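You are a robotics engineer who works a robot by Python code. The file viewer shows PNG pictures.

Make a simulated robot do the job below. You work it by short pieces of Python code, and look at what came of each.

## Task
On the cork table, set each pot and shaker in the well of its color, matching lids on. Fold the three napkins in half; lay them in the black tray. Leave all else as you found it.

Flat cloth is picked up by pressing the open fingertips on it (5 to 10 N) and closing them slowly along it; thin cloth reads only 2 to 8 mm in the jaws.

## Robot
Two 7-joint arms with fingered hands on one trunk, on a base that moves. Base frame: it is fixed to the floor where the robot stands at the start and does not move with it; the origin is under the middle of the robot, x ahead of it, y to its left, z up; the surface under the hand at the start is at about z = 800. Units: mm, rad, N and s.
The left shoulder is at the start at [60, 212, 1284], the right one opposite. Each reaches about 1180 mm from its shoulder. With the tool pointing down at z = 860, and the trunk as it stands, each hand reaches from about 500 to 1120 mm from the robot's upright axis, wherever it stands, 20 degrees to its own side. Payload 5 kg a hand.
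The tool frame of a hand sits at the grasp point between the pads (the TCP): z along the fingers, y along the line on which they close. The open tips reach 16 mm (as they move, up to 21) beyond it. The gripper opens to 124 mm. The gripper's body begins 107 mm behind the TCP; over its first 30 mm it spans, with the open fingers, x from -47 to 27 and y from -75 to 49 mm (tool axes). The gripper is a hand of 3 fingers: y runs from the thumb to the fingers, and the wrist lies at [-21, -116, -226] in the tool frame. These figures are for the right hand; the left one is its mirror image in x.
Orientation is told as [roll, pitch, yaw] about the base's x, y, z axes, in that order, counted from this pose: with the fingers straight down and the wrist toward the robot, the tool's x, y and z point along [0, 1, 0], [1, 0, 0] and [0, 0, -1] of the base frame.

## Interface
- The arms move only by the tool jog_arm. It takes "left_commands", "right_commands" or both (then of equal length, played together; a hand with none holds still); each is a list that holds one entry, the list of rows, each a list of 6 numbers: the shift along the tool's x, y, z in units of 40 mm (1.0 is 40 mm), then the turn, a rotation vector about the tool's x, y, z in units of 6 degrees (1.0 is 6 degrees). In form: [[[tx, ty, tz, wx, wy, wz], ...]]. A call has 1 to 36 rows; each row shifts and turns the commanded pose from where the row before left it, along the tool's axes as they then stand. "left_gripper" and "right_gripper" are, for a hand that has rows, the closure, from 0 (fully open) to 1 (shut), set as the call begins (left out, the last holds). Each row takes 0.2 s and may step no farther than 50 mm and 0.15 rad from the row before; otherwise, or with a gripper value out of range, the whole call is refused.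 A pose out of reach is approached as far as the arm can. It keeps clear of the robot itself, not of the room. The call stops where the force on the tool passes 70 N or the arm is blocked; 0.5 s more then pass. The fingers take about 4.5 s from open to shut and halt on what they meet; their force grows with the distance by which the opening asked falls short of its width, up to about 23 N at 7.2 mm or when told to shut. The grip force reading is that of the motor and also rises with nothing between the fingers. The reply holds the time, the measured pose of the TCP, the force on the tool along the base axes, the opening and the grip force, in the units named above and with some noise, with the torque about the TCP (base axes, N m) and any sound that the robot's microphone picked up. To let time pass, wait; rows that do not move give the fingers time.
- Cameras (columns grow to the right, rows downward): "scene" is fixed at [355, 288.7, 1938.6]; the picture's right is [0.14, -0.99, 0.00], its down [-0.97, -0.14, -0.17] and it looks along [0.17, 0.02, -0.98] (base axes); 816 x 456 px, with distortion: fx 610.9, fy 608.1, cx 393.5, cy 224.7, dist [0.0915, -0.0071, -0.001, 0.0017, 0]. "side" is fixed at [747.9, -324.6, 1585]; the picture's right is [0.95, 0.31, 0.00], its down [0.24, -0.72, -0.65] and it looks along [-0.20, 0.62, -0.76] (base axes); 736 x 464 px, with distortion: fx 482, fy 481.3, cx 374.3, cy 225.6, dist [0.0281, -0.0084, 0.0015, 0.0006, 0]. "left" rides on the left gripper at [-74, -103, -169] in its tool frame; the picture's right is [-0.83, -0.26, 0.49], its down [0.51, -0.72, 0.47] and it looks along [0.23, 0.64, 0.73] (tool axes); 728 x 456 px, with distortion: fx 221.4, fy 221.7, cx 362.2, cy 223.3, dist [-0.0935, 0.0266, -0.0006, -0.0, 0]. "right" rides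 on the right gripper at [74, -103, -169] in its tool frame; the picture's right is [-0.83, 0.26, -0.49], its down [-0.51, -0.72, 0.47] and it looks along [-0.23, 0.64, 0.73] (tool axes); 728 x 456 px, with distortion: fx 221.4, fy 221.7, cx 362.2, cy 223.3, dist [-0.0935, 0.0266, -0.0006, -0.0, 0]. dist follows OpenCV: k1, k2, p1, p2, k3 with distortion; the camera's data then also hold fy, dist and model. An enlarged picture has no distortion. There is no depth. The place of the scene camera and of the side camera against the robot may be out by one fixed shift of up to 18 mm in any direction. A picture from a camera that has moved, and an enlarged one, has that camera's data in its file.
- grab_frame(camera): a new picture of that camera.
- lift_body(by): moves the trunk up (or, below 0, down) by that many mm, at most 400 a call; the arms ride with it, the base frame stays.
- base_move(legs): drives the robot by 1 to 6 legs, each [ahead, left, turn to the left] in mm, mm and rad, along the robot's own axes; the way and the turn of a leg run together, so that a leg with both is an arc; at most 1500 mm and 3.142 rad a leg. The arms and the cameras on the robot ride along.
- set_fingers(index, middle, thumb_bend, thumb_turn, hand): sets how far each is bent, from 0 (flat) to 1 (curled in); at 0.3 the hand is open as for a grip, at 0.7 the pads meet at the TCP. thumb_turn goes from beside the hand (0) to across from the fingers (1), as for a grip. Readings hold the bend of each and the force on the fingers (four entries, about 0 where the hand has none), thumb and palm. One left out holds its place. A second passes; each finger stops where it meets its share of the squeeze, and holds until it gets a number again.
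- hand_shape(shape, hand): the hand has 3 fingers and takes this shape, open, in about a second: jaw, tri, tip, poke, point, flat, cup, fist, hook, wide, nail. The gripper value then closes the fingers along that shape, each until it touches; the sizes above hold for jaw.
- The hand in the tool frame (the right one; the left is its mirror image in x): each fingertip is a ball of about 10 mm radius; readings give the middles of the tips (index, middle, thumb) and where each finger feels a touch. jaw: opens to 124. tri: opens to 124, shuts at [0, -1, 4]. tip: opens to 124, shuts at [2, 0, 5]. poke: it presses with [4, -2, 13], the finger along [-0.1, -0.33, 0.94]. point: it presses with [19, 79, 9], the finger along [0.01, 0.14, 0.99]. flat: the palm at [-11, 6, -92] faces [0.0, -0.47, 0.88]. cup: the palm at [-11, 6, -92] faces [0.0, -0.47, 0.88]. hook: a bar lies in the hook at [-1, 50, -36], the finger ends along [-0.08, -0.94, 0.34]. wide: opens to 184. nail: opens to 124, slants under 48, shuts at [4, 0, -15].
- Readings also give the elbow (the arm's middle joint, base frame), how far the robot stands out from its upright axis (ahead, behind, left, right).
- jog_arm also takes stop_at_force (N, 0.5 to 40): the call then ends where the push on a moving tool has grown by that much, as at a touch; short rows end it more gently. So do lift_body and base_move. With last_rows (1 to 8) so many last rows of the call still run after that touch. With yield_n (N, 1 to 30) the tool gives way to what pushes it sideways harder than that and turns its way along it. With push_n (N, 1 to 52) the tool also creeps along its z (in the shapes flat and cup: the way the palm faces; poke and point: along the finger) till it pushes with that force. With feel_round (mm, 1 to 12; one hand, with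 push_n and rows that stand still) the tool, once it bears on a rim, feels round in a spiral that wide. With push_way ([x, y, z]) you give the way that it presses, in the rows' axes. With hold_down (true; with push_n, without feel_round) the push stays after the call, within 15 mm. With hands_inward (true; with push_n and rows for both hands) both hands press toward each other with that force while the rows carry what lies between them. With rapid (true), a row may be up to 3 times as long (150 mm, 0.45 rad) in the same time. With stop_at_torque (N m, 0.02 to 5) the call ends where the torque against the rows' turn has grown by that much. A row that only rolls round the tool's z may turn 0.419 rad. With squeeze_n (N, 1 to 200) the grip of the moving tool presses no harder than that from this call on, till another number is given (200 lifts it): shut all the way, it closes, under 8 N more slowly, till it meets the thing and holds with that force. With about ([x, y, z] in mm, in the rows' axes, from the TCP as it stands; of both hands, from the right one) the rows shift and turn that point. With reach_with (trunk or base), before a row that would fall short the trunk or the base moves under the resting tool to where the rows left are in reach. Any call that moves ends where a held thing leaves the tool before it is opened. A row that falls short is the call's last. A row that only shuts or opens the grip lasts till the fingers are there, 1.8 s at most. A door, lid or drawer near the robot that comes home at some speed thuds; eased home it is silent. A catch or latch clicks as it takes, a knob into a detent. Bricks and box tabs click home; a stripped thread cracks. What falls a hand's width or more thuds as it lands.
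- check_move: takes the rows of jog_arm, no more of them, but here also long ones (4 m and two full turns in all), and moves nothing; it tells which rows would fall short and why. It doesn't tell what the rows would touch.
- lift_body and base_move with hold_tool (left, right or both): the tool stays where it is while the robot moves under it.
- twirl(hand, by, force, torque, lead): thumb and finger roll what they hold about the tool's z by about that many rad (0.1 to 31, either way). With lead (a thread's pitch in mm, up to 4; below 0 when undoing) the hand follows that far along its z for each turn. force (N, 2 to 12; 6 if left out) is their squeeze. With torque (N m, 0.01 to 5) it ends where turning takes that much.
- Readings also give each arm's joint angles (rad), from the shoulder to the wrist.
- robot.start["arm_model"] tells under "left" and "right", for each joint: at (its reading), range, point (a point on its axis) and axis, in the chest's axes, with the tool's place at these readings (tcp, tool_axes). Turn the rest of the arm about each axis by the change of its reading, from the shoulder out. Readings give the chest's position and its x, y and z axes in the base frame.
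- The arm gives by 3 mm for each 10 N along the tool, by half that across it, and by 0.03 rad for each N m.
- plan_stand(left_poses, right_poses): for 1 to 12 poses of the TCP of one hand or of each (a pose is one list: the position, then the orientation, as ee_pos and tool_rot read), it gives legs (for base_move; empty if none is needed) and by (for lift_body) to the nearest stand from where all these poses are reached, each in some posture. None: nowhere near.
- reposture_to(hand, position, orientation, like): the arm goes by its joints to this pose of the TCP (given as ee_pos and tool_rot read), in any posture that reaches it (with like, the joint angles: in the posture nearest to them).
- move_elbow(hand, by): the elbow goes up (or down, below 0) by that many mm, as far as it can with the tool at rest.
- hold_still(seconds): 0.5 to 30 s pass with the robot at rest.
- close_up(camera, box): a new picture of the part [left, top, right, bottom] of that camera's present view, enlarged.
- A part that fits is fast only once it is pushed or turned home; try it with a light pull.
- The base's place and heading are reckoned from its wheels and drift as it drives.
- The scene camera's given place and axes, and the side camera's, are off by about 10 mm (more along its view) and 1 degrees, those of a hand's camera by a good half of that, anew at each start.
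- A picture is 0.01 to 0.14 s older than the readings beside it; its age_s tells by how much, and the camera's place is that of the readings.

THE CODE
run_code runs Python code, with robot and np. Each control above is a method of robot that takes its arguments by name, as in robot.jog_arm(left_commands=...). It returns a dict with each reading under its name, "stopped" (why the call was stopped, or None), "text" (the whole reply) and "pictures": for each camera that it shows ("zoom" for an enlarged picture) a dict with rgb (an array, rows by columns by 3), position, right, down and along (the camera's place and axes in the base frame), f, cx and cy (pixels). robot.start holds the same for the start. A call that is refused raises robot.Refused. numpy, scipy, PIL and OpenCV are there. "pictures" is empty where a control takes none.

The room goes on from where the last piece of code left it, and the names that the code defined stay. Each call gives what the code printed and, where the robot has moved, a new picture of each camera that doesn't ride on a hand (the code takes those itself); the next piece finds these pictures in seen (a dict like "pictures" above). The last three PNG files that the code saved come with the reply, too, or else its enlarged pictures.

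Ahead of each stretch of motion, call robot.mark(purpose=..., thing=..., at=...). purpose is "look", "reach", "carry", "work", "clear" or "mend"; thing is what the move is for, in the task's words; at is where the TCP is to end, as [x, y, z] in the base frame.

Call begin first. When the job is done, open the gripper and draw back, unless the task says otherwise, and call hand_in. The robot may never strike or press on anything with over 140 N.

Request:
begin()

```text
The code runs in /workdir/runs/start0.
t: 0.0
left_ee_pos: [484.2, 682.1, 968.5]
left_tool_rot: [-0.005, -0.002, -0.005]
left_wrist_force: [0.0, 0.0, 0.0]
left_torque: [0.0, 0.0, 0.0]
left_grip_width: 123.5
left_gripper_force: 0.1
left_shape: jaw
left_bend: [0.3, 0.3, 0.3, 0.97]
left_finger forces: [0.0, 0.0, 0.1, 0.1, 0.0, 0.0]
left_fingertips: [[-9.3, 71.1, 4.0], [15.9, 70.9, 4.8], [-0.1, -71.6, 1.6]]
left_joint angles: [-0.026, 0.915, 0.817, 1.916, 1.173, -1.36, -0.155]
left_elbow: [-30.2, 607.0, 1027.1]
right_ee_pos: [688.3, 53.1, 996.7]
right_tool_rot: [0.004, 0.002, 0.003]
right_wrist_force: [0.0, 0.0, 0.0]
right_torque: [0.0, 0.0, 0.0]
right_grip_width: 123.9
right_gripper_force: 0.0
right_shape: jaw
right_bend: [0.3, 0.3, 0.3, 0.97]
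right_finger forces: [0.1, 0.0, 0.0, 0.0, 0.1, 0.0]
right_fingertips: [[9.2, 70.6, 4.4], [-16.1, 72.6, 5.7], [-0.6, -72.2, 2.5]]
right_joint angles: [1.527, 0.436, -1.199, 1.967, 0.611, -1.71, 1.26]
right_elbow: [469.8, -383.0, 1102.1]
trunk travel left (down, up): [-474.0, 89.0]
robot x, y, heading: [4.2, -1.2, 0.002]
stands out: [790.0, 260.0, 770.0, 470.0]
chest position: [41.8, 0.0, 1291.4]
chest axes: [[0.9201, 0.0, -0.3916], [0.0, 1.0, 0.0], [0.3916, 0.0, 0.9201]]
at 0 s; pictures: scene, side
```

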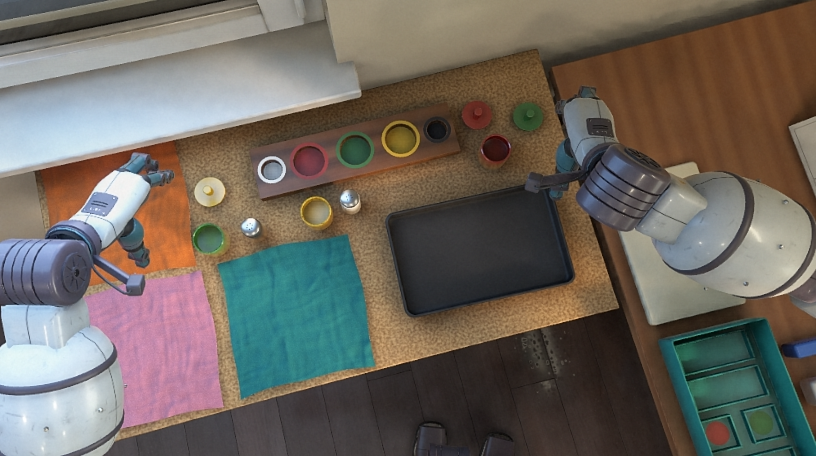

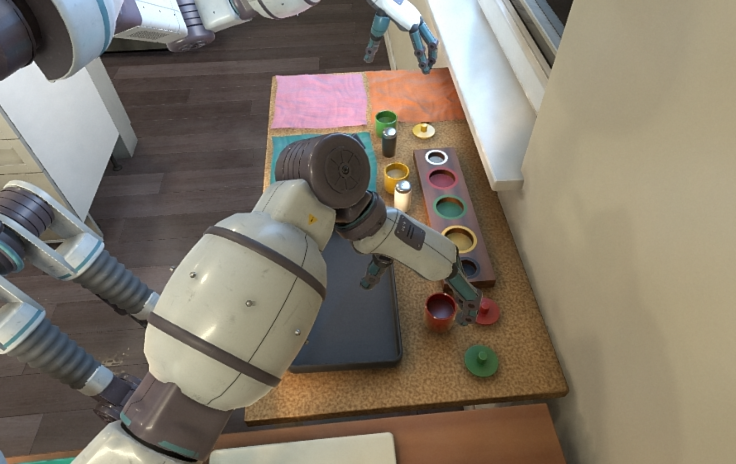

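```python
import numpy as np, cv2, json
from PIL import Image
print(robot.start.keys())
for k,v in robot.start['pictures'].items():
    print(k, {a:(b if a!='rgb' else b.shape) for a,b in v.items()})
print(json.dumps(robot.start['arm_model'],default=lambda o:o.tolist()))
z=robot.close_up(camera='scene', box=[180,90,380,270])
z2=robot.close_up(camera='scene', box=[380,70,580,250])
z3=robot.close_up(camera='side', box=[350,90,530,270])
print({a:(b if a!='rgb' else b.shape) for a,b in z['pictures']['zoom'].items()})
print(z['text'])
```

```text
dict_keys(['stopped', 'text', 't', 'left_ee_pos', 'left_tool_rot', 'left_wrist_force', 'left_torque', 'left_grip_width', 'left_gripper_force', 'left_shape', 'left_bend', 'left_finger forces', 'left_fingertips', 'left_joint angles', 'left_elbow', 'right_ee_pos', 'right_tool_rot', 'right_wrist_force', 'right_torque', 'right_grip_width', 'right_gripper_force', 'right_shape', 'right_bend', 'right_finger forces', 'right_fingertips', 'right_joint angles', 'right_elbow', 'trunk travel left (down, up)', 'robot x, y, heading', 'stands out', 'chest position', 'chest axes', 'pictures', 'arm_model'])
scene {'position': array([ 355. ,  288.7, 1938.6]), 'right': array([ 0.1439, -0.9896,  0.    ]), 'down': array([-0.9747, -0.1417, -0.1727]), 'along': array([ 0.1709,  0.0248, -0.985 ]), 'f': 610.9, 'cx': 393.5, 'cy': 224.7, 'fy': 608.1, 'dist': array([ 0.0915, -0.0071, -0.001 ,  0.0017,  0.    ]), 'model': 'radial', 'age_s': 0.045, 'rgb': (456, 816, 3)}
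right {'position': array([ 585.4,  126. , 1168.3]), 'right': array([ 0.2643, -0.8316,  0.4884]), 'down': array([-0.721 , -0.5067, -0.4726]), 'along': array([ 0.6406, -0.2272, -0.7335]), 'f': 221.4, 'cx': 362.2, 'cy': 223.3, 'fy': 221.7, 'dist': array([-0.0935,  0.0266, -0.0006, -0.    ,  0.    ]), 'model': 'radial', 'age_s': 0.048, 'rgb': (456, 728, 3)}
left {'position': array([ 380.5,  609.3, 1137.3]), 'right': array([-0.2656, -0.8308, -0.4892]), 'down': array([-0.718 ,  0.5091, -0.4747]), 'along': array([ 0.6434,  0.2252, -0.7317]), 'f': 221.4, 'cx': 362.2, 'cy': 223.3, 'fy': 221.7, 'dist': array([-0.0935,  0.0266, -0.0006, -0.    ,  0.    ]), 'model': 'radial', 'age_s': 0.043, 'rgb': (456, 728, 3)}
side {'position': array([ 747.9, -324.6, 1585. ]), 'right': array([0.9497, 0.3132, 0.    ]), 'down': array([ 0.238 , -0.7216, -0.6501]), 'along': array([-0.2036,  0.6174, -0.7599]), 'f': 482.0, 'cx': 374.3, 'cy': 225.6, 'fy': 481.3, 'dist': array([ 0.0281, -0.0084,  0.0015,  0.0006,  0.    ]), 'model': 'radial', 'age_s': 0.043, 'rgb': (464, 736, 3)}
{"left": {"at": [-0.02601, 0.91403, 0.81629, 1.91672, 1.17338, -1.35979, -0.15603], "range": [[-1.15192, 2.96706], [-0.40143, 2.56563], [-2.56563, 2.56563], [0.03491, 2.51327], [-2.86234, 2.86234], [-2.00713, 2.00713], [-3.00197, 3.00197]], "point": [[20.0, 127.9, 0.0], [20.0, 211.7, 0.0], [17.7, 325.4, -87.6], [37.5, 606.6, -271.9], [139.3, 660.0, -182.1], [338.6, 705.0, 37.9], [386.3, 704.6, 10.6]], "axis": [[0.0, -1.0, 0.0], [0.9997, 0.0, -0.026], [0.0159, -0.792, 0.6103], [0.7143, -0.4182, -0.5612], [-0.6636, -0.1499, -0.7329], [0.0715, -0.9879, 0.1373], [-0.8672, 0.0065, 0.498]], "slides": [false, false, false, false, false, false, false], "tcp": [533.5, 682.0, -123.9], "tool_axes": [[0.006, 1.0, -0.0025], [0.9196, -0.0045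, 0.3928], [0.3928, -0.0047, -0.9196]]}, "right": {"at": [1.52681, 0.43581, -1.19852, 1.96751, 0.61104, -1.71025, 1.25943], "range": [[-1.15192, 2.96706], [-0.40143, 2.56563], [-2.56563, 2.56563], [0.03491, 2.51327], [-2.86234, 2.86234], [-2.00713, 2.00713], [-3.00197, 3.00197]], "point": [[20.0, -128.0, 0.0], [20.0, -211.7, 0.0], [150.0, -272.3, -5.7], [467.9, -383.3, -6.7], [507.5, -252.5, 44.1], [515.6, 30.4, 144.5], [563.3, 30.6, 117.0]], "axis": [[0.0, -1.0, 0.0], [-0.044, 0.0, -0.999], [0.9057, -0.4221, -0.0399], [-0.1123, -0.3297, 0.9374], [0.0272, 0.942, 0.3346], [0.4778, -0.3063, 0.8233], [0.8657, 0.0051, -0.5005]], "slides": [false, false, false, false, false, false, false], "tcp": [710.1, 53.0, -17.9], "tool_axes": [[-0.0045, 1.0, 0.0025], [0.9207, 0.0031, 0.3902], [0.3902, 0.0041, -0.9207]]}}
{'position': array([ 355. ,  288.7, 1938.6]), 'right': array([ 0.1439, -0.9896,  0.    ]), 'down': array([-0.9747, -0.1417, -0.1727]), 'along': array([ 0.1709,  0.0248, -0.985 ]), 'f': 1534.5, 'cx': 690.6, 'cy': 338.2, 'age_s': 0.045, 'rgb': (453, 816, 3)}
2.51 times; it has an f, cx and cy of its own
at 0 s; pictures: 002_zoom.png, 003_zoom.png, 004_zoom.png
```

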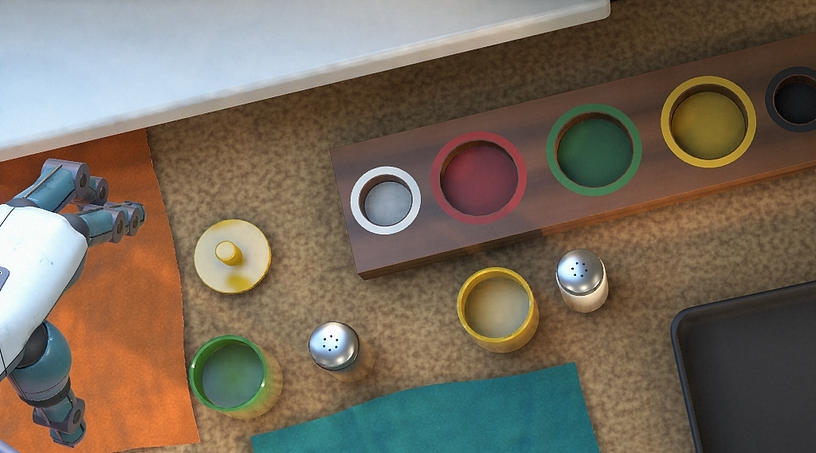

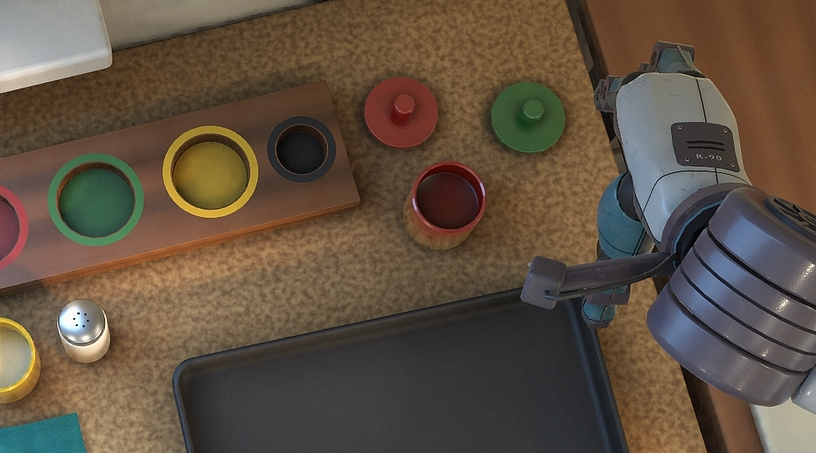

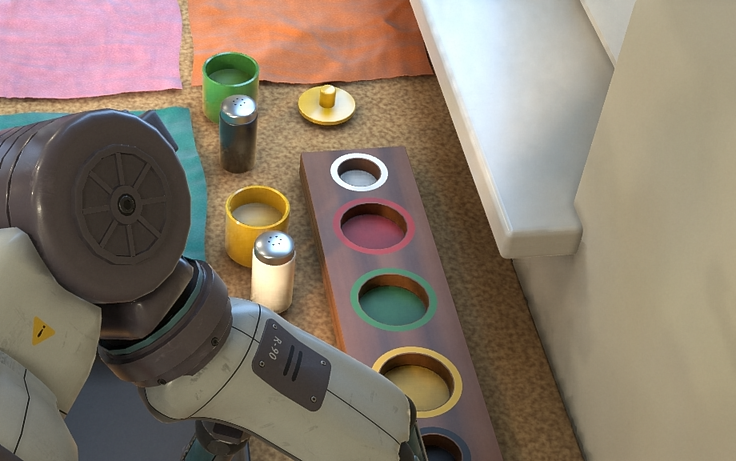

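```python
from scipy.spatial.transform import Rotation as Rot
from scipy.optimize import least_squares
def save(p,name,scale=1):
    im=Image.fromarray(p['rgb'] if isinstance(p,dict) else p)
    if scale!=1: im=im.resize((int(im.width*scale),int(im.height*scale)),Image.LANCZOS)
    im.save(name)
def KD(p):
    K=np.array([[p['f'],0,p['cx']],[0,p.get('fy',p['f']),p['cy']],[0,0,1.]])
    return K,np.array(p.get('dist',np.zeros(5)),float)
def CR(p):
    M=np.array([p['right'],p['down'],p['along']],float).T
    u,s,vt=np.linalg.svd(M); return u@vt
def ray(p,uv):
    K,D=KD(p)
    n=cv2.undistortPointsIter(np.array([[uv]],float),K,D,None,None,(3,100,1e-9))[0,0]
    d=CR(p)@np.array([n[0],n[1],1.]); return np.array(p['position'],float),d/np.linalg.norm(d)
def onz(p,uv,z):
    o,d=ray(p,uv); return o+d*(z-o[2])/d[2]
def proj(p,X):
    K,D=KD(p); X=np.atleast_2d(np.array(X,float))
    c=(X-p['position'])@CR(p)
    return cv2.projectPoints(c,np.zeros(3),np.zeros(3),K,D)[0][:,0]
def tri(obs):
    A=np.zeros((3,3));b=np.zeros(3);rs=[]
    for p,uv in obs:
        o,d=ray(p,uv);P=np.eye(3)-np.outer(d,d);A+=P;b+=P@o;rs.append((o,P))
    X=np.linalg.solve(A,b); return X,[np.linalg.norm(P@(X-o)) for o,P in rs]
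np.set_printoptions(precision=1,suppress=True,linewidth=160)
S0=robot.start['pictures']
save(S0['left'],'l.png',1.6); save(S0['right'],'r.png',1.6); save(S0['scene'],'s.png',1.8)
Z1=z['pictures']['zoom'];Z2=z2['pictures']['zoom'];Z3=z3['pictures']['zoom']
for n,a,b in [('white well',(385.5,200),(359,172)),('red well',(479,177),(374,225)),('green well',(594,149.5),(393,299)),('yellow well',(708.5,121.5),(416,382)),
 ('green pot',(228,374),(231,67)),('yellow pot',(495,303),(258,206)),('pepper',(331,342),(238,104)),('salt',(579,270),(275,243)),('ylid knob',(226,252),(328,90)),('rack c',(331,148),(403,147)),('rack c2',(358,273),(301,152))]:
    print(n,*tri([(Z1,a),(Z3,b)]))
```

```text
white well [618.1 558.9 812.1] [np.float64(4.567475819269997), np.float64(4.567475819269786)]
red well [646.9 492.3 812.2] [np.float64(3.578112615425918), np.float64(3.57811261542608)]
green well [682.1 409.9 810.2] [np.float64(2.8575856035340994), np.float64(2.857585603534154)]
yellow well [718.5 327.2 807.9] [np.float64(1.7102235111698019), np.float64(1.7102235111700954)]
green pot [466.6 641.6 838.5] [np.float64(5.513446897413579), np.float64(5.5134468974136155)]
yellow pot [547.6 460.  835.3] [np.float64(4.567933749619764), np.float64(4.567933749619667)]
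pepper [497.3 567.  856.5] [np.float64(6.357781274652984), np.float64(6.357781274653161)]
salt [578.1 401.6 853.1] [np.float64(3.5143697424118554), np.float64(3.51436974241191)]
ylid knob [560.3 669.8 812.4] [np.float64(5.373280460080051), np.float64(5.373280460079986)]
rack c [650.8 606.3 813.6] [np.float64(5.657596111991075), np.float64(5.657596111991125)]
rack c2 [559.2 568.9 812.6] [np.float64(4.847557181713252), np.float64(4.847557181713139)]
at 0 s; pictures: l.png, r.png, s.png
```

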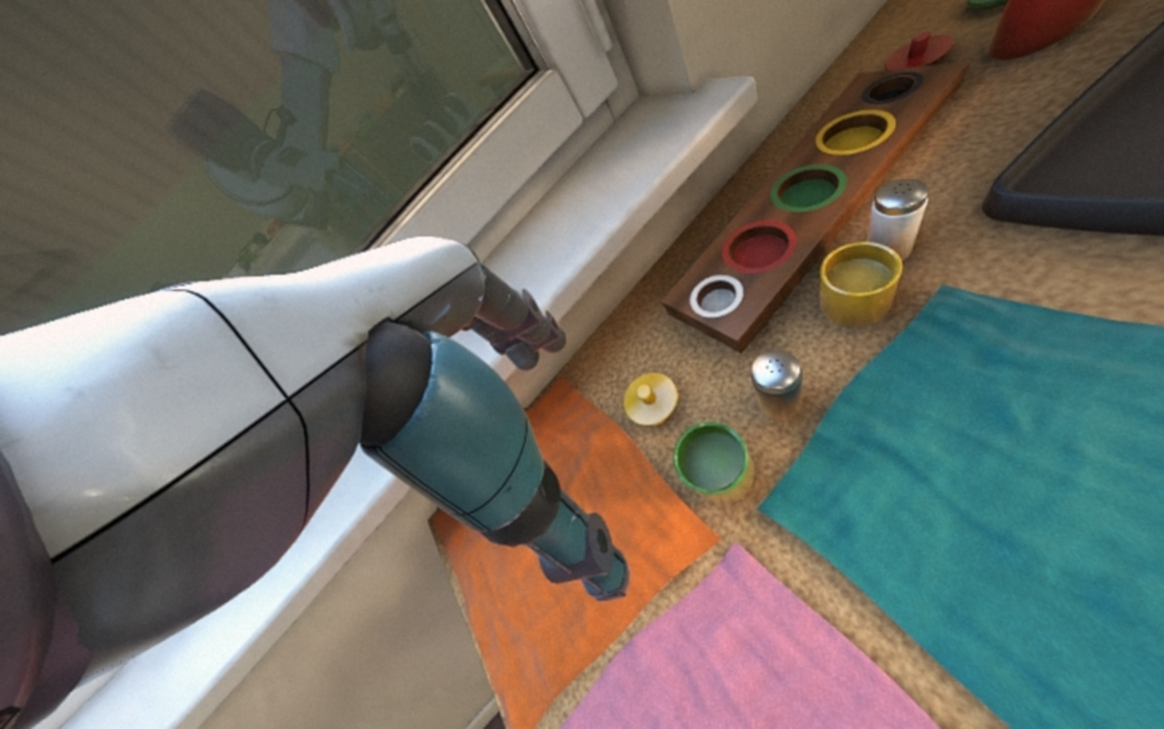

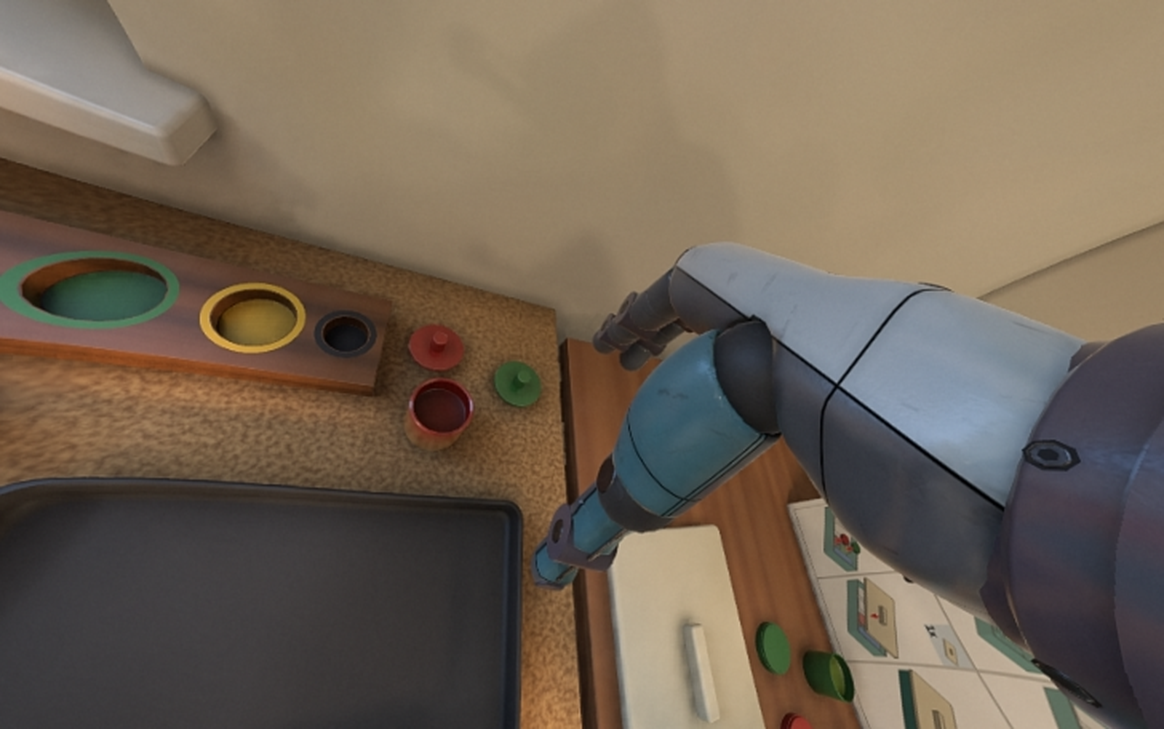

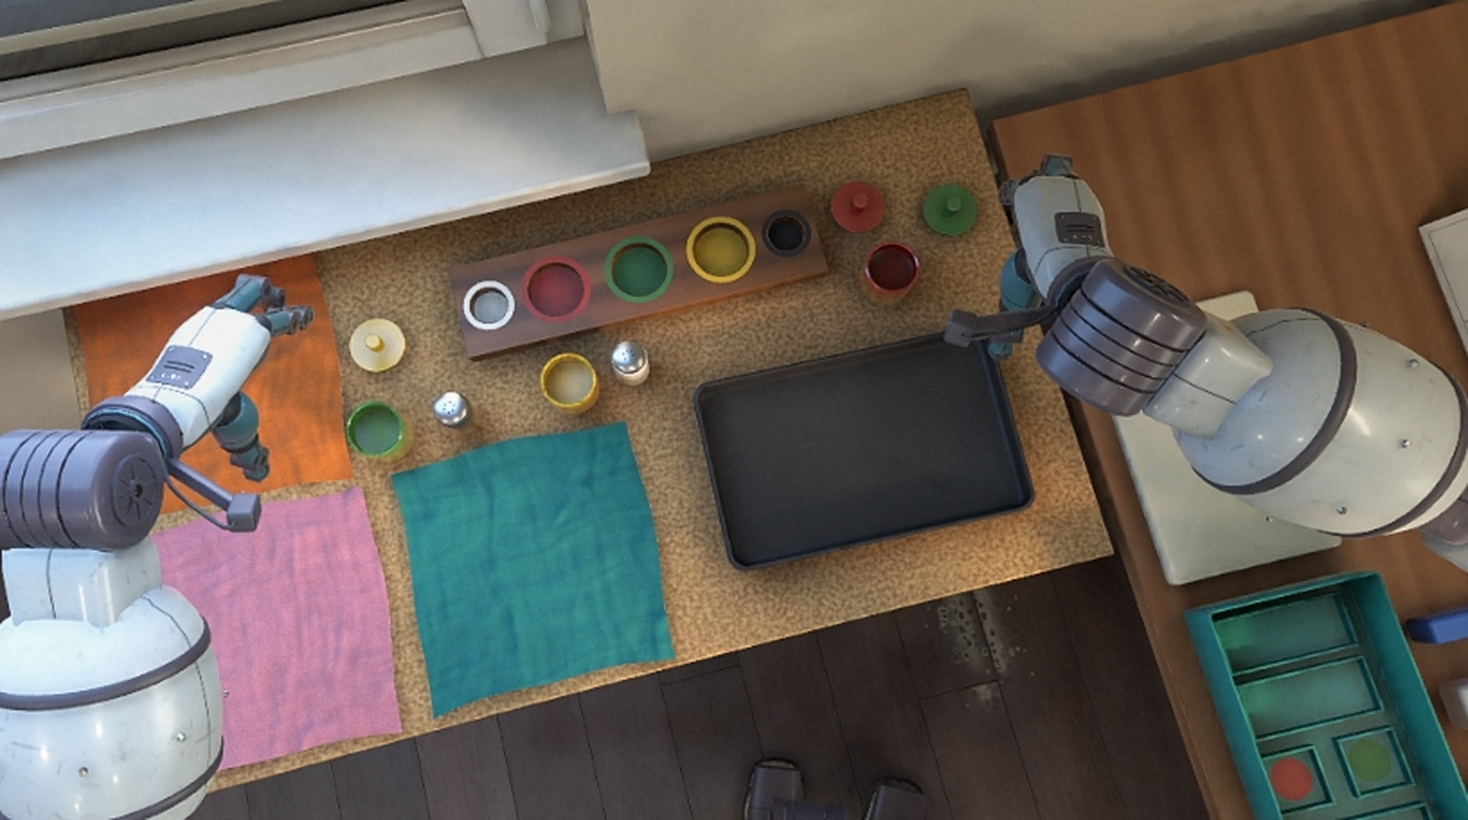

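```python
def cu(cam,box):
    return robot.close_up(camera=cam,box=[int(b) for b in box])['pictures']['zoom']
L1=cu('left',[370,110,600,330]); L2=cu('left',[450,0,700,160]); R1=cu('right',[110,160,360,300])
for p in (L1,L2,R1): print({a:(b if a!='rgb' else b.shape) for a,b in p.items()})
save(L1,'a.png',1.5);save(L2,'b.png',1.5);save(R1,'c.png',1.5)
```

```text
{'position': array([ 380.5,  609.3, 1137.3]), 'right': array([-0.3, -0.8, -0.5]), 'down': array([-0.7,  0.5, -0.5]), 'along': array([ 0.6,  0.2, -0.7]), 'f': 419.4, 'cx': 111.0, 'cy': 232.8, 'age_s': 0.043, 'rgb': (453, 728, 3)}
{'position': array([ 380.5,  609.3, 1137.3]), 'right': array([-0.3, -0.8, -0.5]), 'down': array([-0.7,  0.5, -0.5]), 'along': array([ 0.6,  0.2, -0.7]), 'f': 567.4, 'cx': -210.4, 'cy': 618.7, 'age_s': 0.043, 'rgb': (453, 728, 3)}
{'position': array([ 585.4,  126. , 1168.3]), 'right': array([ 0.3, -0.8,  0.5]), 'down': array([-0.7, -0.5, -0.5]), 'along': array([ 0.6, -0.2, -0.7]), 'f': 590.9, 'cx': 733.7, 'cy': 206.4, 'age_s': 0.048, 'rgb': (453, 728, 3)}
at 0 s; pictures: a.png, b.png, c.png
```

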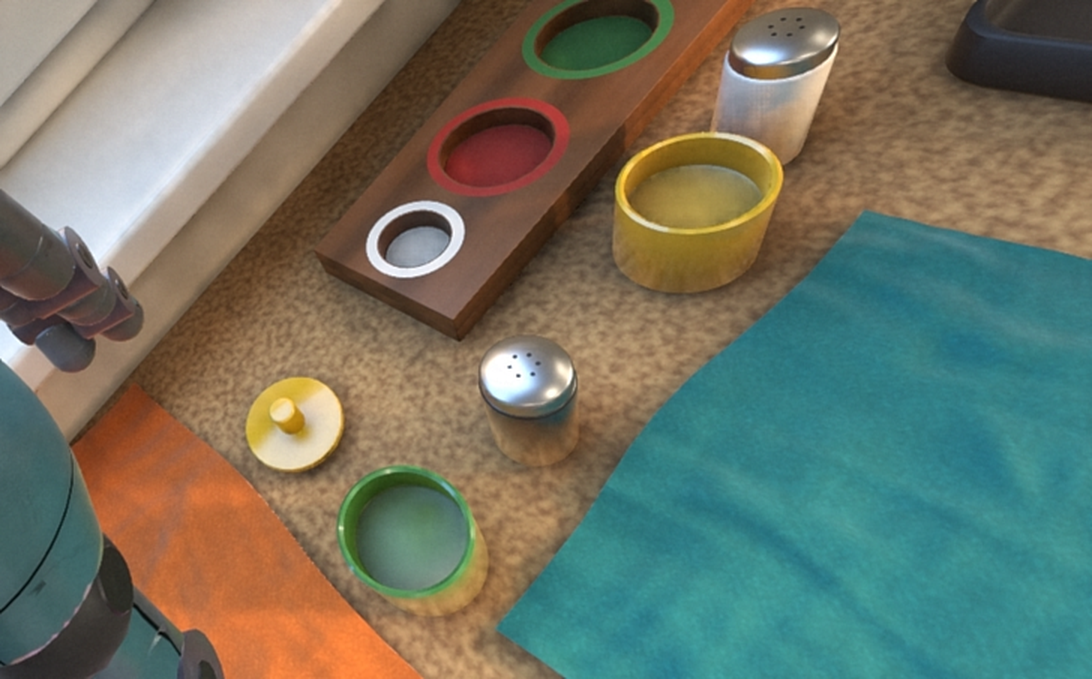

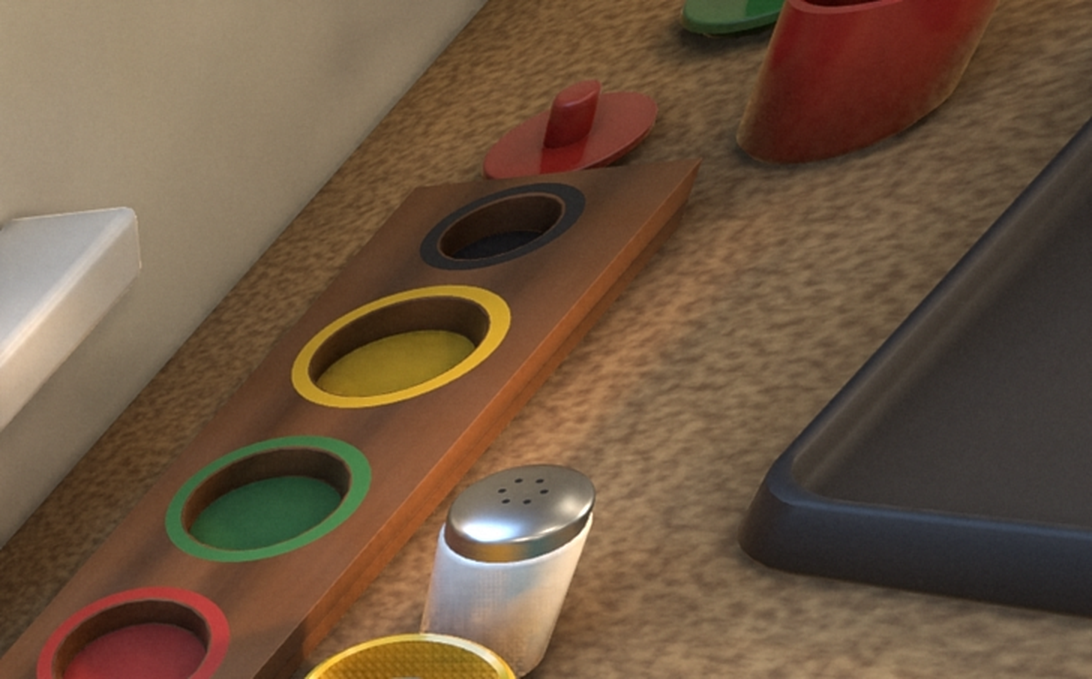

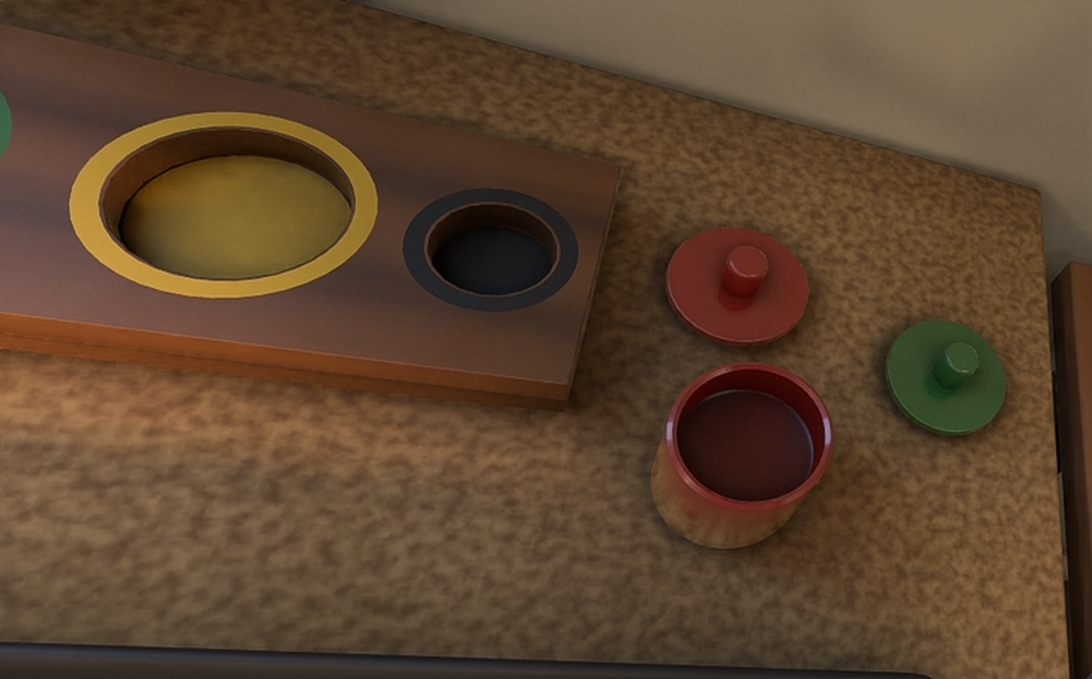

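```python
Z4=cu('side',[400,240,580,400]); Z5=cu('side',[255,60,480,150]); L3=cu('left',[250,200,520,456])
save(Z4,'a.png',1.5);save(Z5,'b.png',1.5);save(L3,'c.png',1.5)
```

```text
at 0 s; pictures: a.png, b.png, c.png
```

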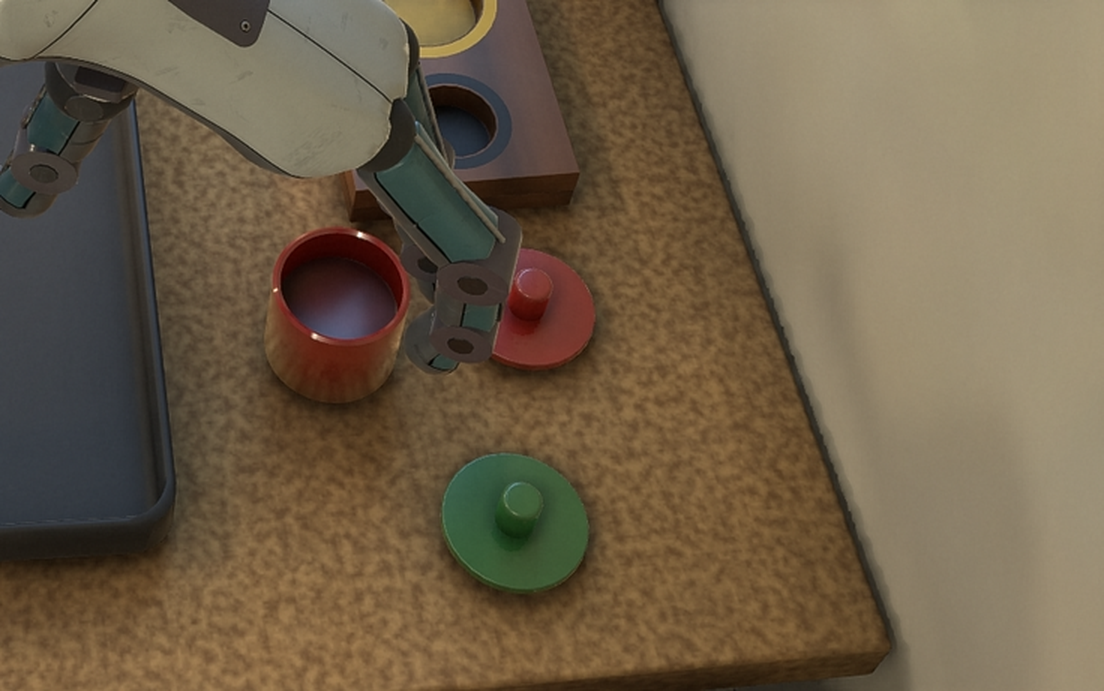

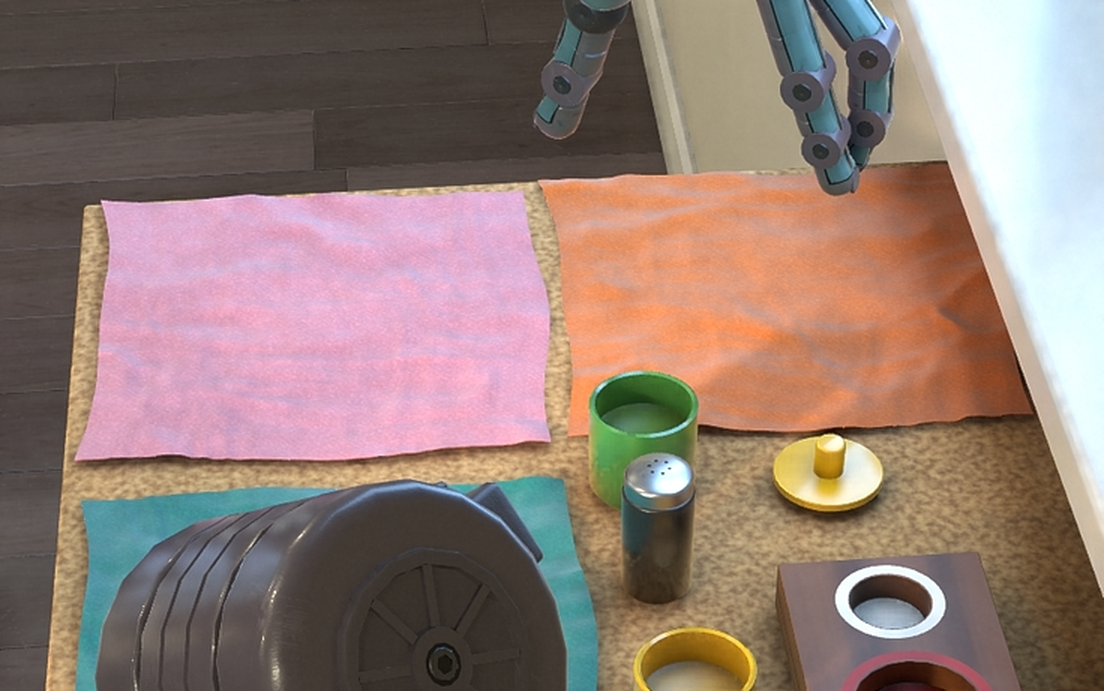

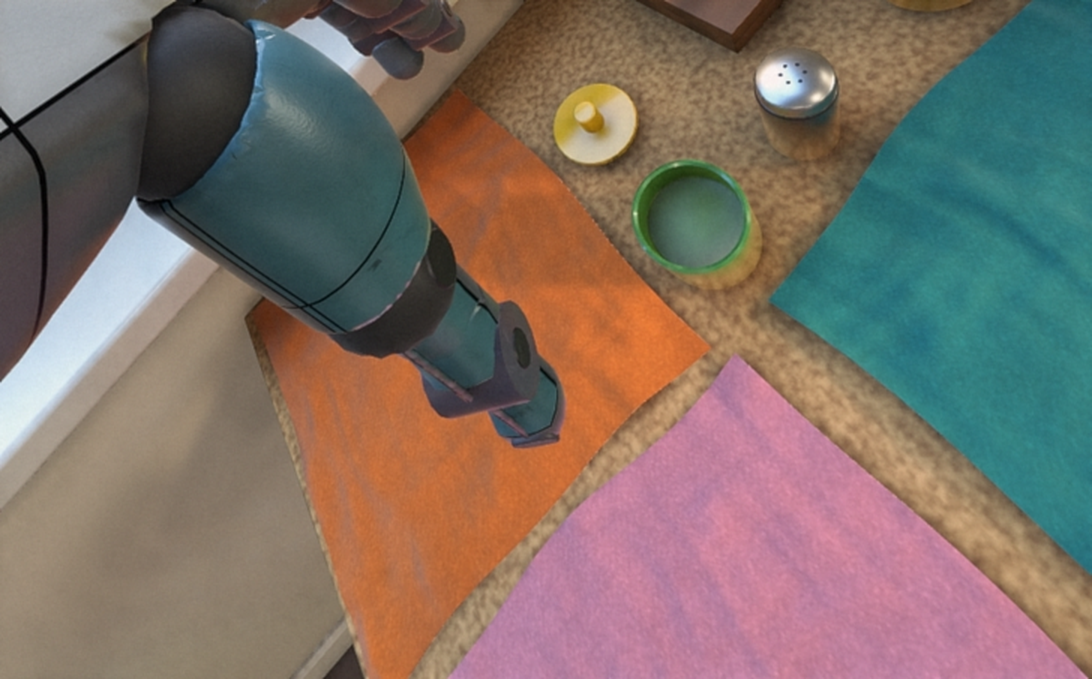

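```python
def sc(u,v,s=1.5): return ((u+.5)/s-.5,(v+.5)/s-.5)
for p,c in [(Z1,'scene'),(Z2,'scene'),(Z3,'side'),(Z4,'side'),(Z5,'side'),(L1,'left'),(L2,'left'),(L3,'left'),(R1,'right')]: p['cam']=c
for c in S0: S0[c]['cam']=c
PT={
'A':[(Z1,(331,148)),(Z3,(403,147)),(L1,sc(317,252)),(Z5,sc(978,552))],
'B':[(Z1,(358,273)),(Z3,(301,152)),(L1,sc(456,319)),(Z5,sc(778,565))],
'C':[(Z2,(326,81)),(L2,sc(414,187)),(R1,sc(622,167)),(Z4,sc(579,173))],
'D':[(Z2,(360,203)),(L2,sc(701,158)),(R1,sc(569,385))],
'rk':[(Z2,(404.5,103)),(L2,sc(577,95)),(R1,sc(747,263)),(Z4,sc(533,285))],
'gk':[(Z2,(533,109.5)),(R1,sc(960,358)),(Z4,sc(522,497))],
'yk':[(Z1,(226,251.5)),(L1,sc(283,411)),(Z5,sc(831,442))],
'pep':[(Z1,(331,343)),(L1,sc(524,364)),(Z5,sc(659,466))],
'salt':[(Z1,(579,270)),(L1,sc(787,25)),(L2,sc(524,490)),(Z3,(276,242))],
'tFL':[(Z1,(251,436)),(L1,sc(497,628)),(Z5,sc(563,477))],
'tFR':[(Z1,(576,363)),(L1,sc(863,210))],
'oNR':[(Z1,(199,442)),(L3,sc(711,348)),(Z5,sc(568,436))],
'pFR':[(L3,sc(735,353)),(Z5,sc(551,441)),(S0['scene'],sc(361,486,1.8))],
'tabFR':[(S0['scene'],sc(966,88,1.8)),(R1,sc(1041,190)),(Z4,sc(889,650))],
'tNL':[(S0['scene'],sc(433,718,1.8)),(Z5,sc(80,500))],
'pNR':[(S0['scene'],sc(402,730,1.8)),(Z5,sc(76,460))],
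'oFR':[(L1,sc(132,383)),(L3,sc(455,90))],
}
del PT['oFR']
CAMS=['scene','side','left','right']
def corr(p,x):
    q=dict(p); R=CR(p); R2=R@Rot.from_rotvec(x[3:6]).as_matrix()
    q['position']=np.array(p['position'])+R@x[:3]; q['right'],q['down'],q['along']=R2.T; return q
SIG={'scene':(14,.017),'side':(14,.017),'left':(4,.009),'right':(4,.009)}
names=list(PT)
def res(x):
    r=[]
    for i,c in enumerate(CAMS):
        r+=list(x[6*i:6*i+3]/SIG[c][0])+list(x[6*i+3:6*i+6]/SIG[c][1])
    for j,n in enumerate(names):
        X=x[24+3*j:27+3*j]
        for p,uv in PT[n]:
            i=CAMS.index(p['cam']); r+=list((proj(corr(p,x[6*i:6*i+6]),X)[0]-uv)/0.8)
    return np.array(r)
x0=np.r_[np.zeros(24),np.concatenate([tri(PT[n])[0] for n in names])]
s=least_squares(res,x0,x_scale='jac',loss='soft_l1')
CX={c:s.x[6*i:6*i+6] for i,c in enumerate(CAMS)}
for c in CAMS: print(c,CX[c][:3],np.degrees(CX[c][3:]))
for j,n in enumerate(names):
    X=s.x[24+3*j:27+3*j]
    print(n,X,[np.round(proj(corr(p,CX[p['cam']]),X)[0]-uv,1).tolist() for p,uv in PT[n]])
```

```text
scene [10.6 -2.5 -8.8] [ 0.1  0.2 -0.5]
side [-12.3 -14.2   2.1] [-0.4  0.9  0.4]
left [ 0.2 -0.3  3.7] [-0.2 -0.4  0. ]
right [ 0.2  0.4 -1.5] [-0.1 -0.4 -0.2]
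A [654.9 592.3 830.6] [[-0.1, 1.7], [1.6, -0.5], [-0.3, -0.5], [-0.2, 0.7]]
B [564.2 553.7 831. ] [[0.3, 0.3], [-0.2, 0.4], [-0.5, -0.1], [0.1, -0.4]]
C [804.3 237.7 834.5] [[-0.2, -0.6], [1.0, 0.4], [-0.0, -0.3], [0.0, 0.0]]
D [714.  199.1 833.4] [[0.1, -1.8], [0.1, 0.0], [-0.2, 0.4]]
rk [794.  175.9 834.2] [[-0.2, 2.3], [-1.0, -0.4], [0.4, 0.1], [-0.1, 0.0]]
gk [804.6  79.1 836.1] [[-0.1, 0.4], [0.1, -0.6], [-0.1, 0.1]]
yk [566.1 654.6 830.3] [[-0.2, -0.8], [0.6, 0.2], [-0.2, -0.1]]
pep [503.1 552.3 876.9] [[-0.7, -0.0], [0.6, -0.0], [0.5, 0.1]]
salt [582.1 386.6 877.9] [[0.8, 0.1], [-0.1, 0.2], [-0.3, -0.2], [-0.8, -0.3]]
tFL [434.4 615.9 804.6] [[-0.2, 0.3], [-0.1, -0.4], [-0.2, 0.1]]
tFR [526.9 385.3 804.6] [[-0.1, -0.8], [0.3, 0.3]]
oNR [424.9 654.3 800.5] [[0.3, -0.4], [-0.1, 0.3], [-0.2, -0.0]]
pFR [418.8 644.1 803.3] [[-0.1, 0.0], [-0.0, -0.0], [0.3, 0.0]]
tabFR [952.5  75.5 805.3] [[1.1, -0.1], [-0.2, 0.4], [0.2, -0.2]]
tNL [201.8 525.3 801.6] [[0.1, 0.3], [0.1, -0.0]]
pNR [186.7 552.9 802.9] [[0.1, 0.2], [0.1, -0.0]]
at 0 s; pictures: none, as the robot has not moved
```

```python
from scipy.ndimage import map_coordinates, gaussian_filter
def C(p): return corr(p,CX[p['cam']])
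def circ(c,r,n=60):
    t=np.linspace(0,2*np.pi,n,endpoint=False); return np.array(c)+r*np.c_[np.cos(t),np.sin(t),0*t]
def edges(p,c,r,w=2.0,n=72,thr=3,q=None):
    q=q or C(p); im=gaussian_filter(p['rgb'].astype(float),(.8,.8,0)); out=[]
    ds=np.linspace(-w,w,41)
    for t in np.linspace(0,2*np.pi,n,endpoint=False):
        P=np.array(c)+np.outer(r+ds,[np.cos(t),np.sin(t),0]); uv=proj(q,P)
        if uv.min()<2 or uv[:,0].max()>im.shape[1]-3 or uv[:,1].max()>im.shape[0]-3: continue
        v=np.array([map_coordinates(im[...,k],[uv[:,1],uv[:,0]],order=1) for k in range(3)])
        g=np.linalg.norm(np.gradient(v,axis=1),axis=0)/np.linalg.norm(uv[1]-uv[0]); i=g.argmax()
        if 1<i<39 and g[i]>thr: out.append(uv[i])
    return np.array(out).reshape(-1,2)
def onzs(q,uv,z):
    K,D=KD(q); n=cv2.undistortPointsIter(np.array(uv,float)[:,None],K,D,None,None,(3,50,1e-9))[:,0]
    d=np.c_[n,np.ones(len(n))]@CR(q).T; o=np.array(q['position']); return o+d*((z-o[2])/d[:,2])[:,None]
def fitc(ps,c,r,ws=(4,2.5,1.5),fixz=False,fixr=False):
    c=np.array(c,float)
    for w in ws:
        E=[(C(p),edges(p,c,r,w)) for p in ps]; E=[e for e in E if len(e[1])>3]
        def f(x): return np.r_[np.concatenate([np.linalg.norm(onzs(q,e,x[2])[:,:2]-x[:2],axis=1)-x[3] for q,e in E]),(x[2]-c[2])*(100 if fixz else .01),(x[3]-r)*(100 if fixr else .01)]
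        s=least_squares(f,np.r_[c,r],loss='cauchy',f_scale=.3); c=s.x[:3]; r=s.x[3]
    return c,r,np.median(abs(s.fun)),[len(e[1]) for e in E]
def draw(p,items,name,scale=1.5,q=None):
    q=q or C(p); im=cv2.resize(p['rgb'],None,fx=scale,fy=scale,interpolation=cv2.INTER_CUBIC)
    for P in items:
        for u in proj(q,P):
            if abs(u).max()<5000: cv2.circle(im,(int(round((u[0]+.5)*scale-.5)),int(round((u[1]+.5)*scale-.5))),1,(0,255,255),-1)
    Image.fromarray(im).save(name)
G={}
init={'wW':(Z1,(385.5,200),831,35,[Z1,Z3,L1,Z5]),'wR':(Z1,(479,177),831.5,47.5,[Z1,Z3,L1]),'wG':(Z1,(594,149.5),832,47.5,[Z1,Z2,Z3,L2]),
'wY':(Z2,(210,171.5),833,47.5,[Z1,Z2,Z3,L2,R1]),'wK':(Z2,(301.5,149),833.5,34,[Z2,L2,R1]),
'pG':(Z1,(228,374),858,39,[Z1,Z3,L1,Z5]),'pY':(Z1,(495,303),858,38,[Z1,Z3,L1]),'pR':(Z2,(450,197),860,37,[Z2,Z4,R1]),
'lY':(Z1,(232.5,256),812,38,[Z1,Z5,L1]),'lR':(Z2,(401,112),814,37,[Z2,Z4,R1]),'lG':(Z2,(528,117),815,37,[Z2,Z4,R1])}
for n,(p,uv,z_,rp,ps) in init.items():
    c=onz(C(p),uv,z_); r=np.linalg.norm(onz(C(p),(uv[0]+rp,uv[1]),z_)-c)
    G[n]=fitc(ps,c,r); print(n,c,round(r,1),G[n])
it=[circ(g[0],g[1]) for g in G.values()]
draw(Z1,it,'a.png');draw(L1,it,'b.png');draw(R1,it,'c.png')
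```

```text
wW [622.6 544.2 831. ] 26.2 (array([622. , 543.8, 831.7]), np.float64(26.113043895753478), np.float64(0.3722576577564052), [71, 71, 54, 72])
wR [650.8 478.  831.5] 35.7 (array([650.2, 478.2, 833.1]), np.float64(36.25349767814655), np.float64(0.3042103179672502), [72, 63, 71])
wG [685.2 396.  832. ] 35.8 (array([684.8, 396.1, 833.8]), np.float64(36.15351619408715), np.float64(0.19993496097730912), [72, 72, 71, 72])
wY [719.7 314.2 833. ] 35.9 (array([719.4, 314.2, 834.6]), np.float64(36.06302453587702), np.float64(0.2627931970136572), [72, 72, 58, 70, 48])
wK [747.8 248.4 833.5] 25.7 (array([746.2, 248.9, 834.9]), np.float64(26.218644718312845), np.float64(0.26012182907600767), [70, 72, 72])
pG [472.3 625.2 858. ] 27.9 (array([473.1, 627.1, 853.6]), np.float64(25.598210253878143), np.float64(0.4070294583580356), [59, 47, 57, 59])
pY [552.8 445.2 858. ] 27.5 (array([552. , 445.6, 855.1]), np.float64(27.88720350004874), np.float64(0.2462089447272806), [72, 49, 71])
pR [718.8 136.  860. ] 27.2 (array([718.4, 136. , 859.7]), np.float64(24.620481800871463), np.float64(0.2631023242317525), [67, 72, 70])
lY [566.3 655.  812. ] 28.7 (array([566.5, 655.7, 811.5]), np.float64(28.494058816738416), np.float64(0.3253243443297684), [72, 70, 35])
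lR [796.1 175.9 814. ] 28.7 (array([794.4, 176.3, 817.2]), np.float64(28.5412447922613), np.float64(0.34150408276552646), [72, 56, 72])
lG [806.8  78.4 815. ] 28.6 (array([805.2,  78.4, 817.9]), np.float64(28.529858582646437), np.float64(0.316855273987537), [71, 72, 71])
at 0 s; pictures: a.png, b.png, c.png
```

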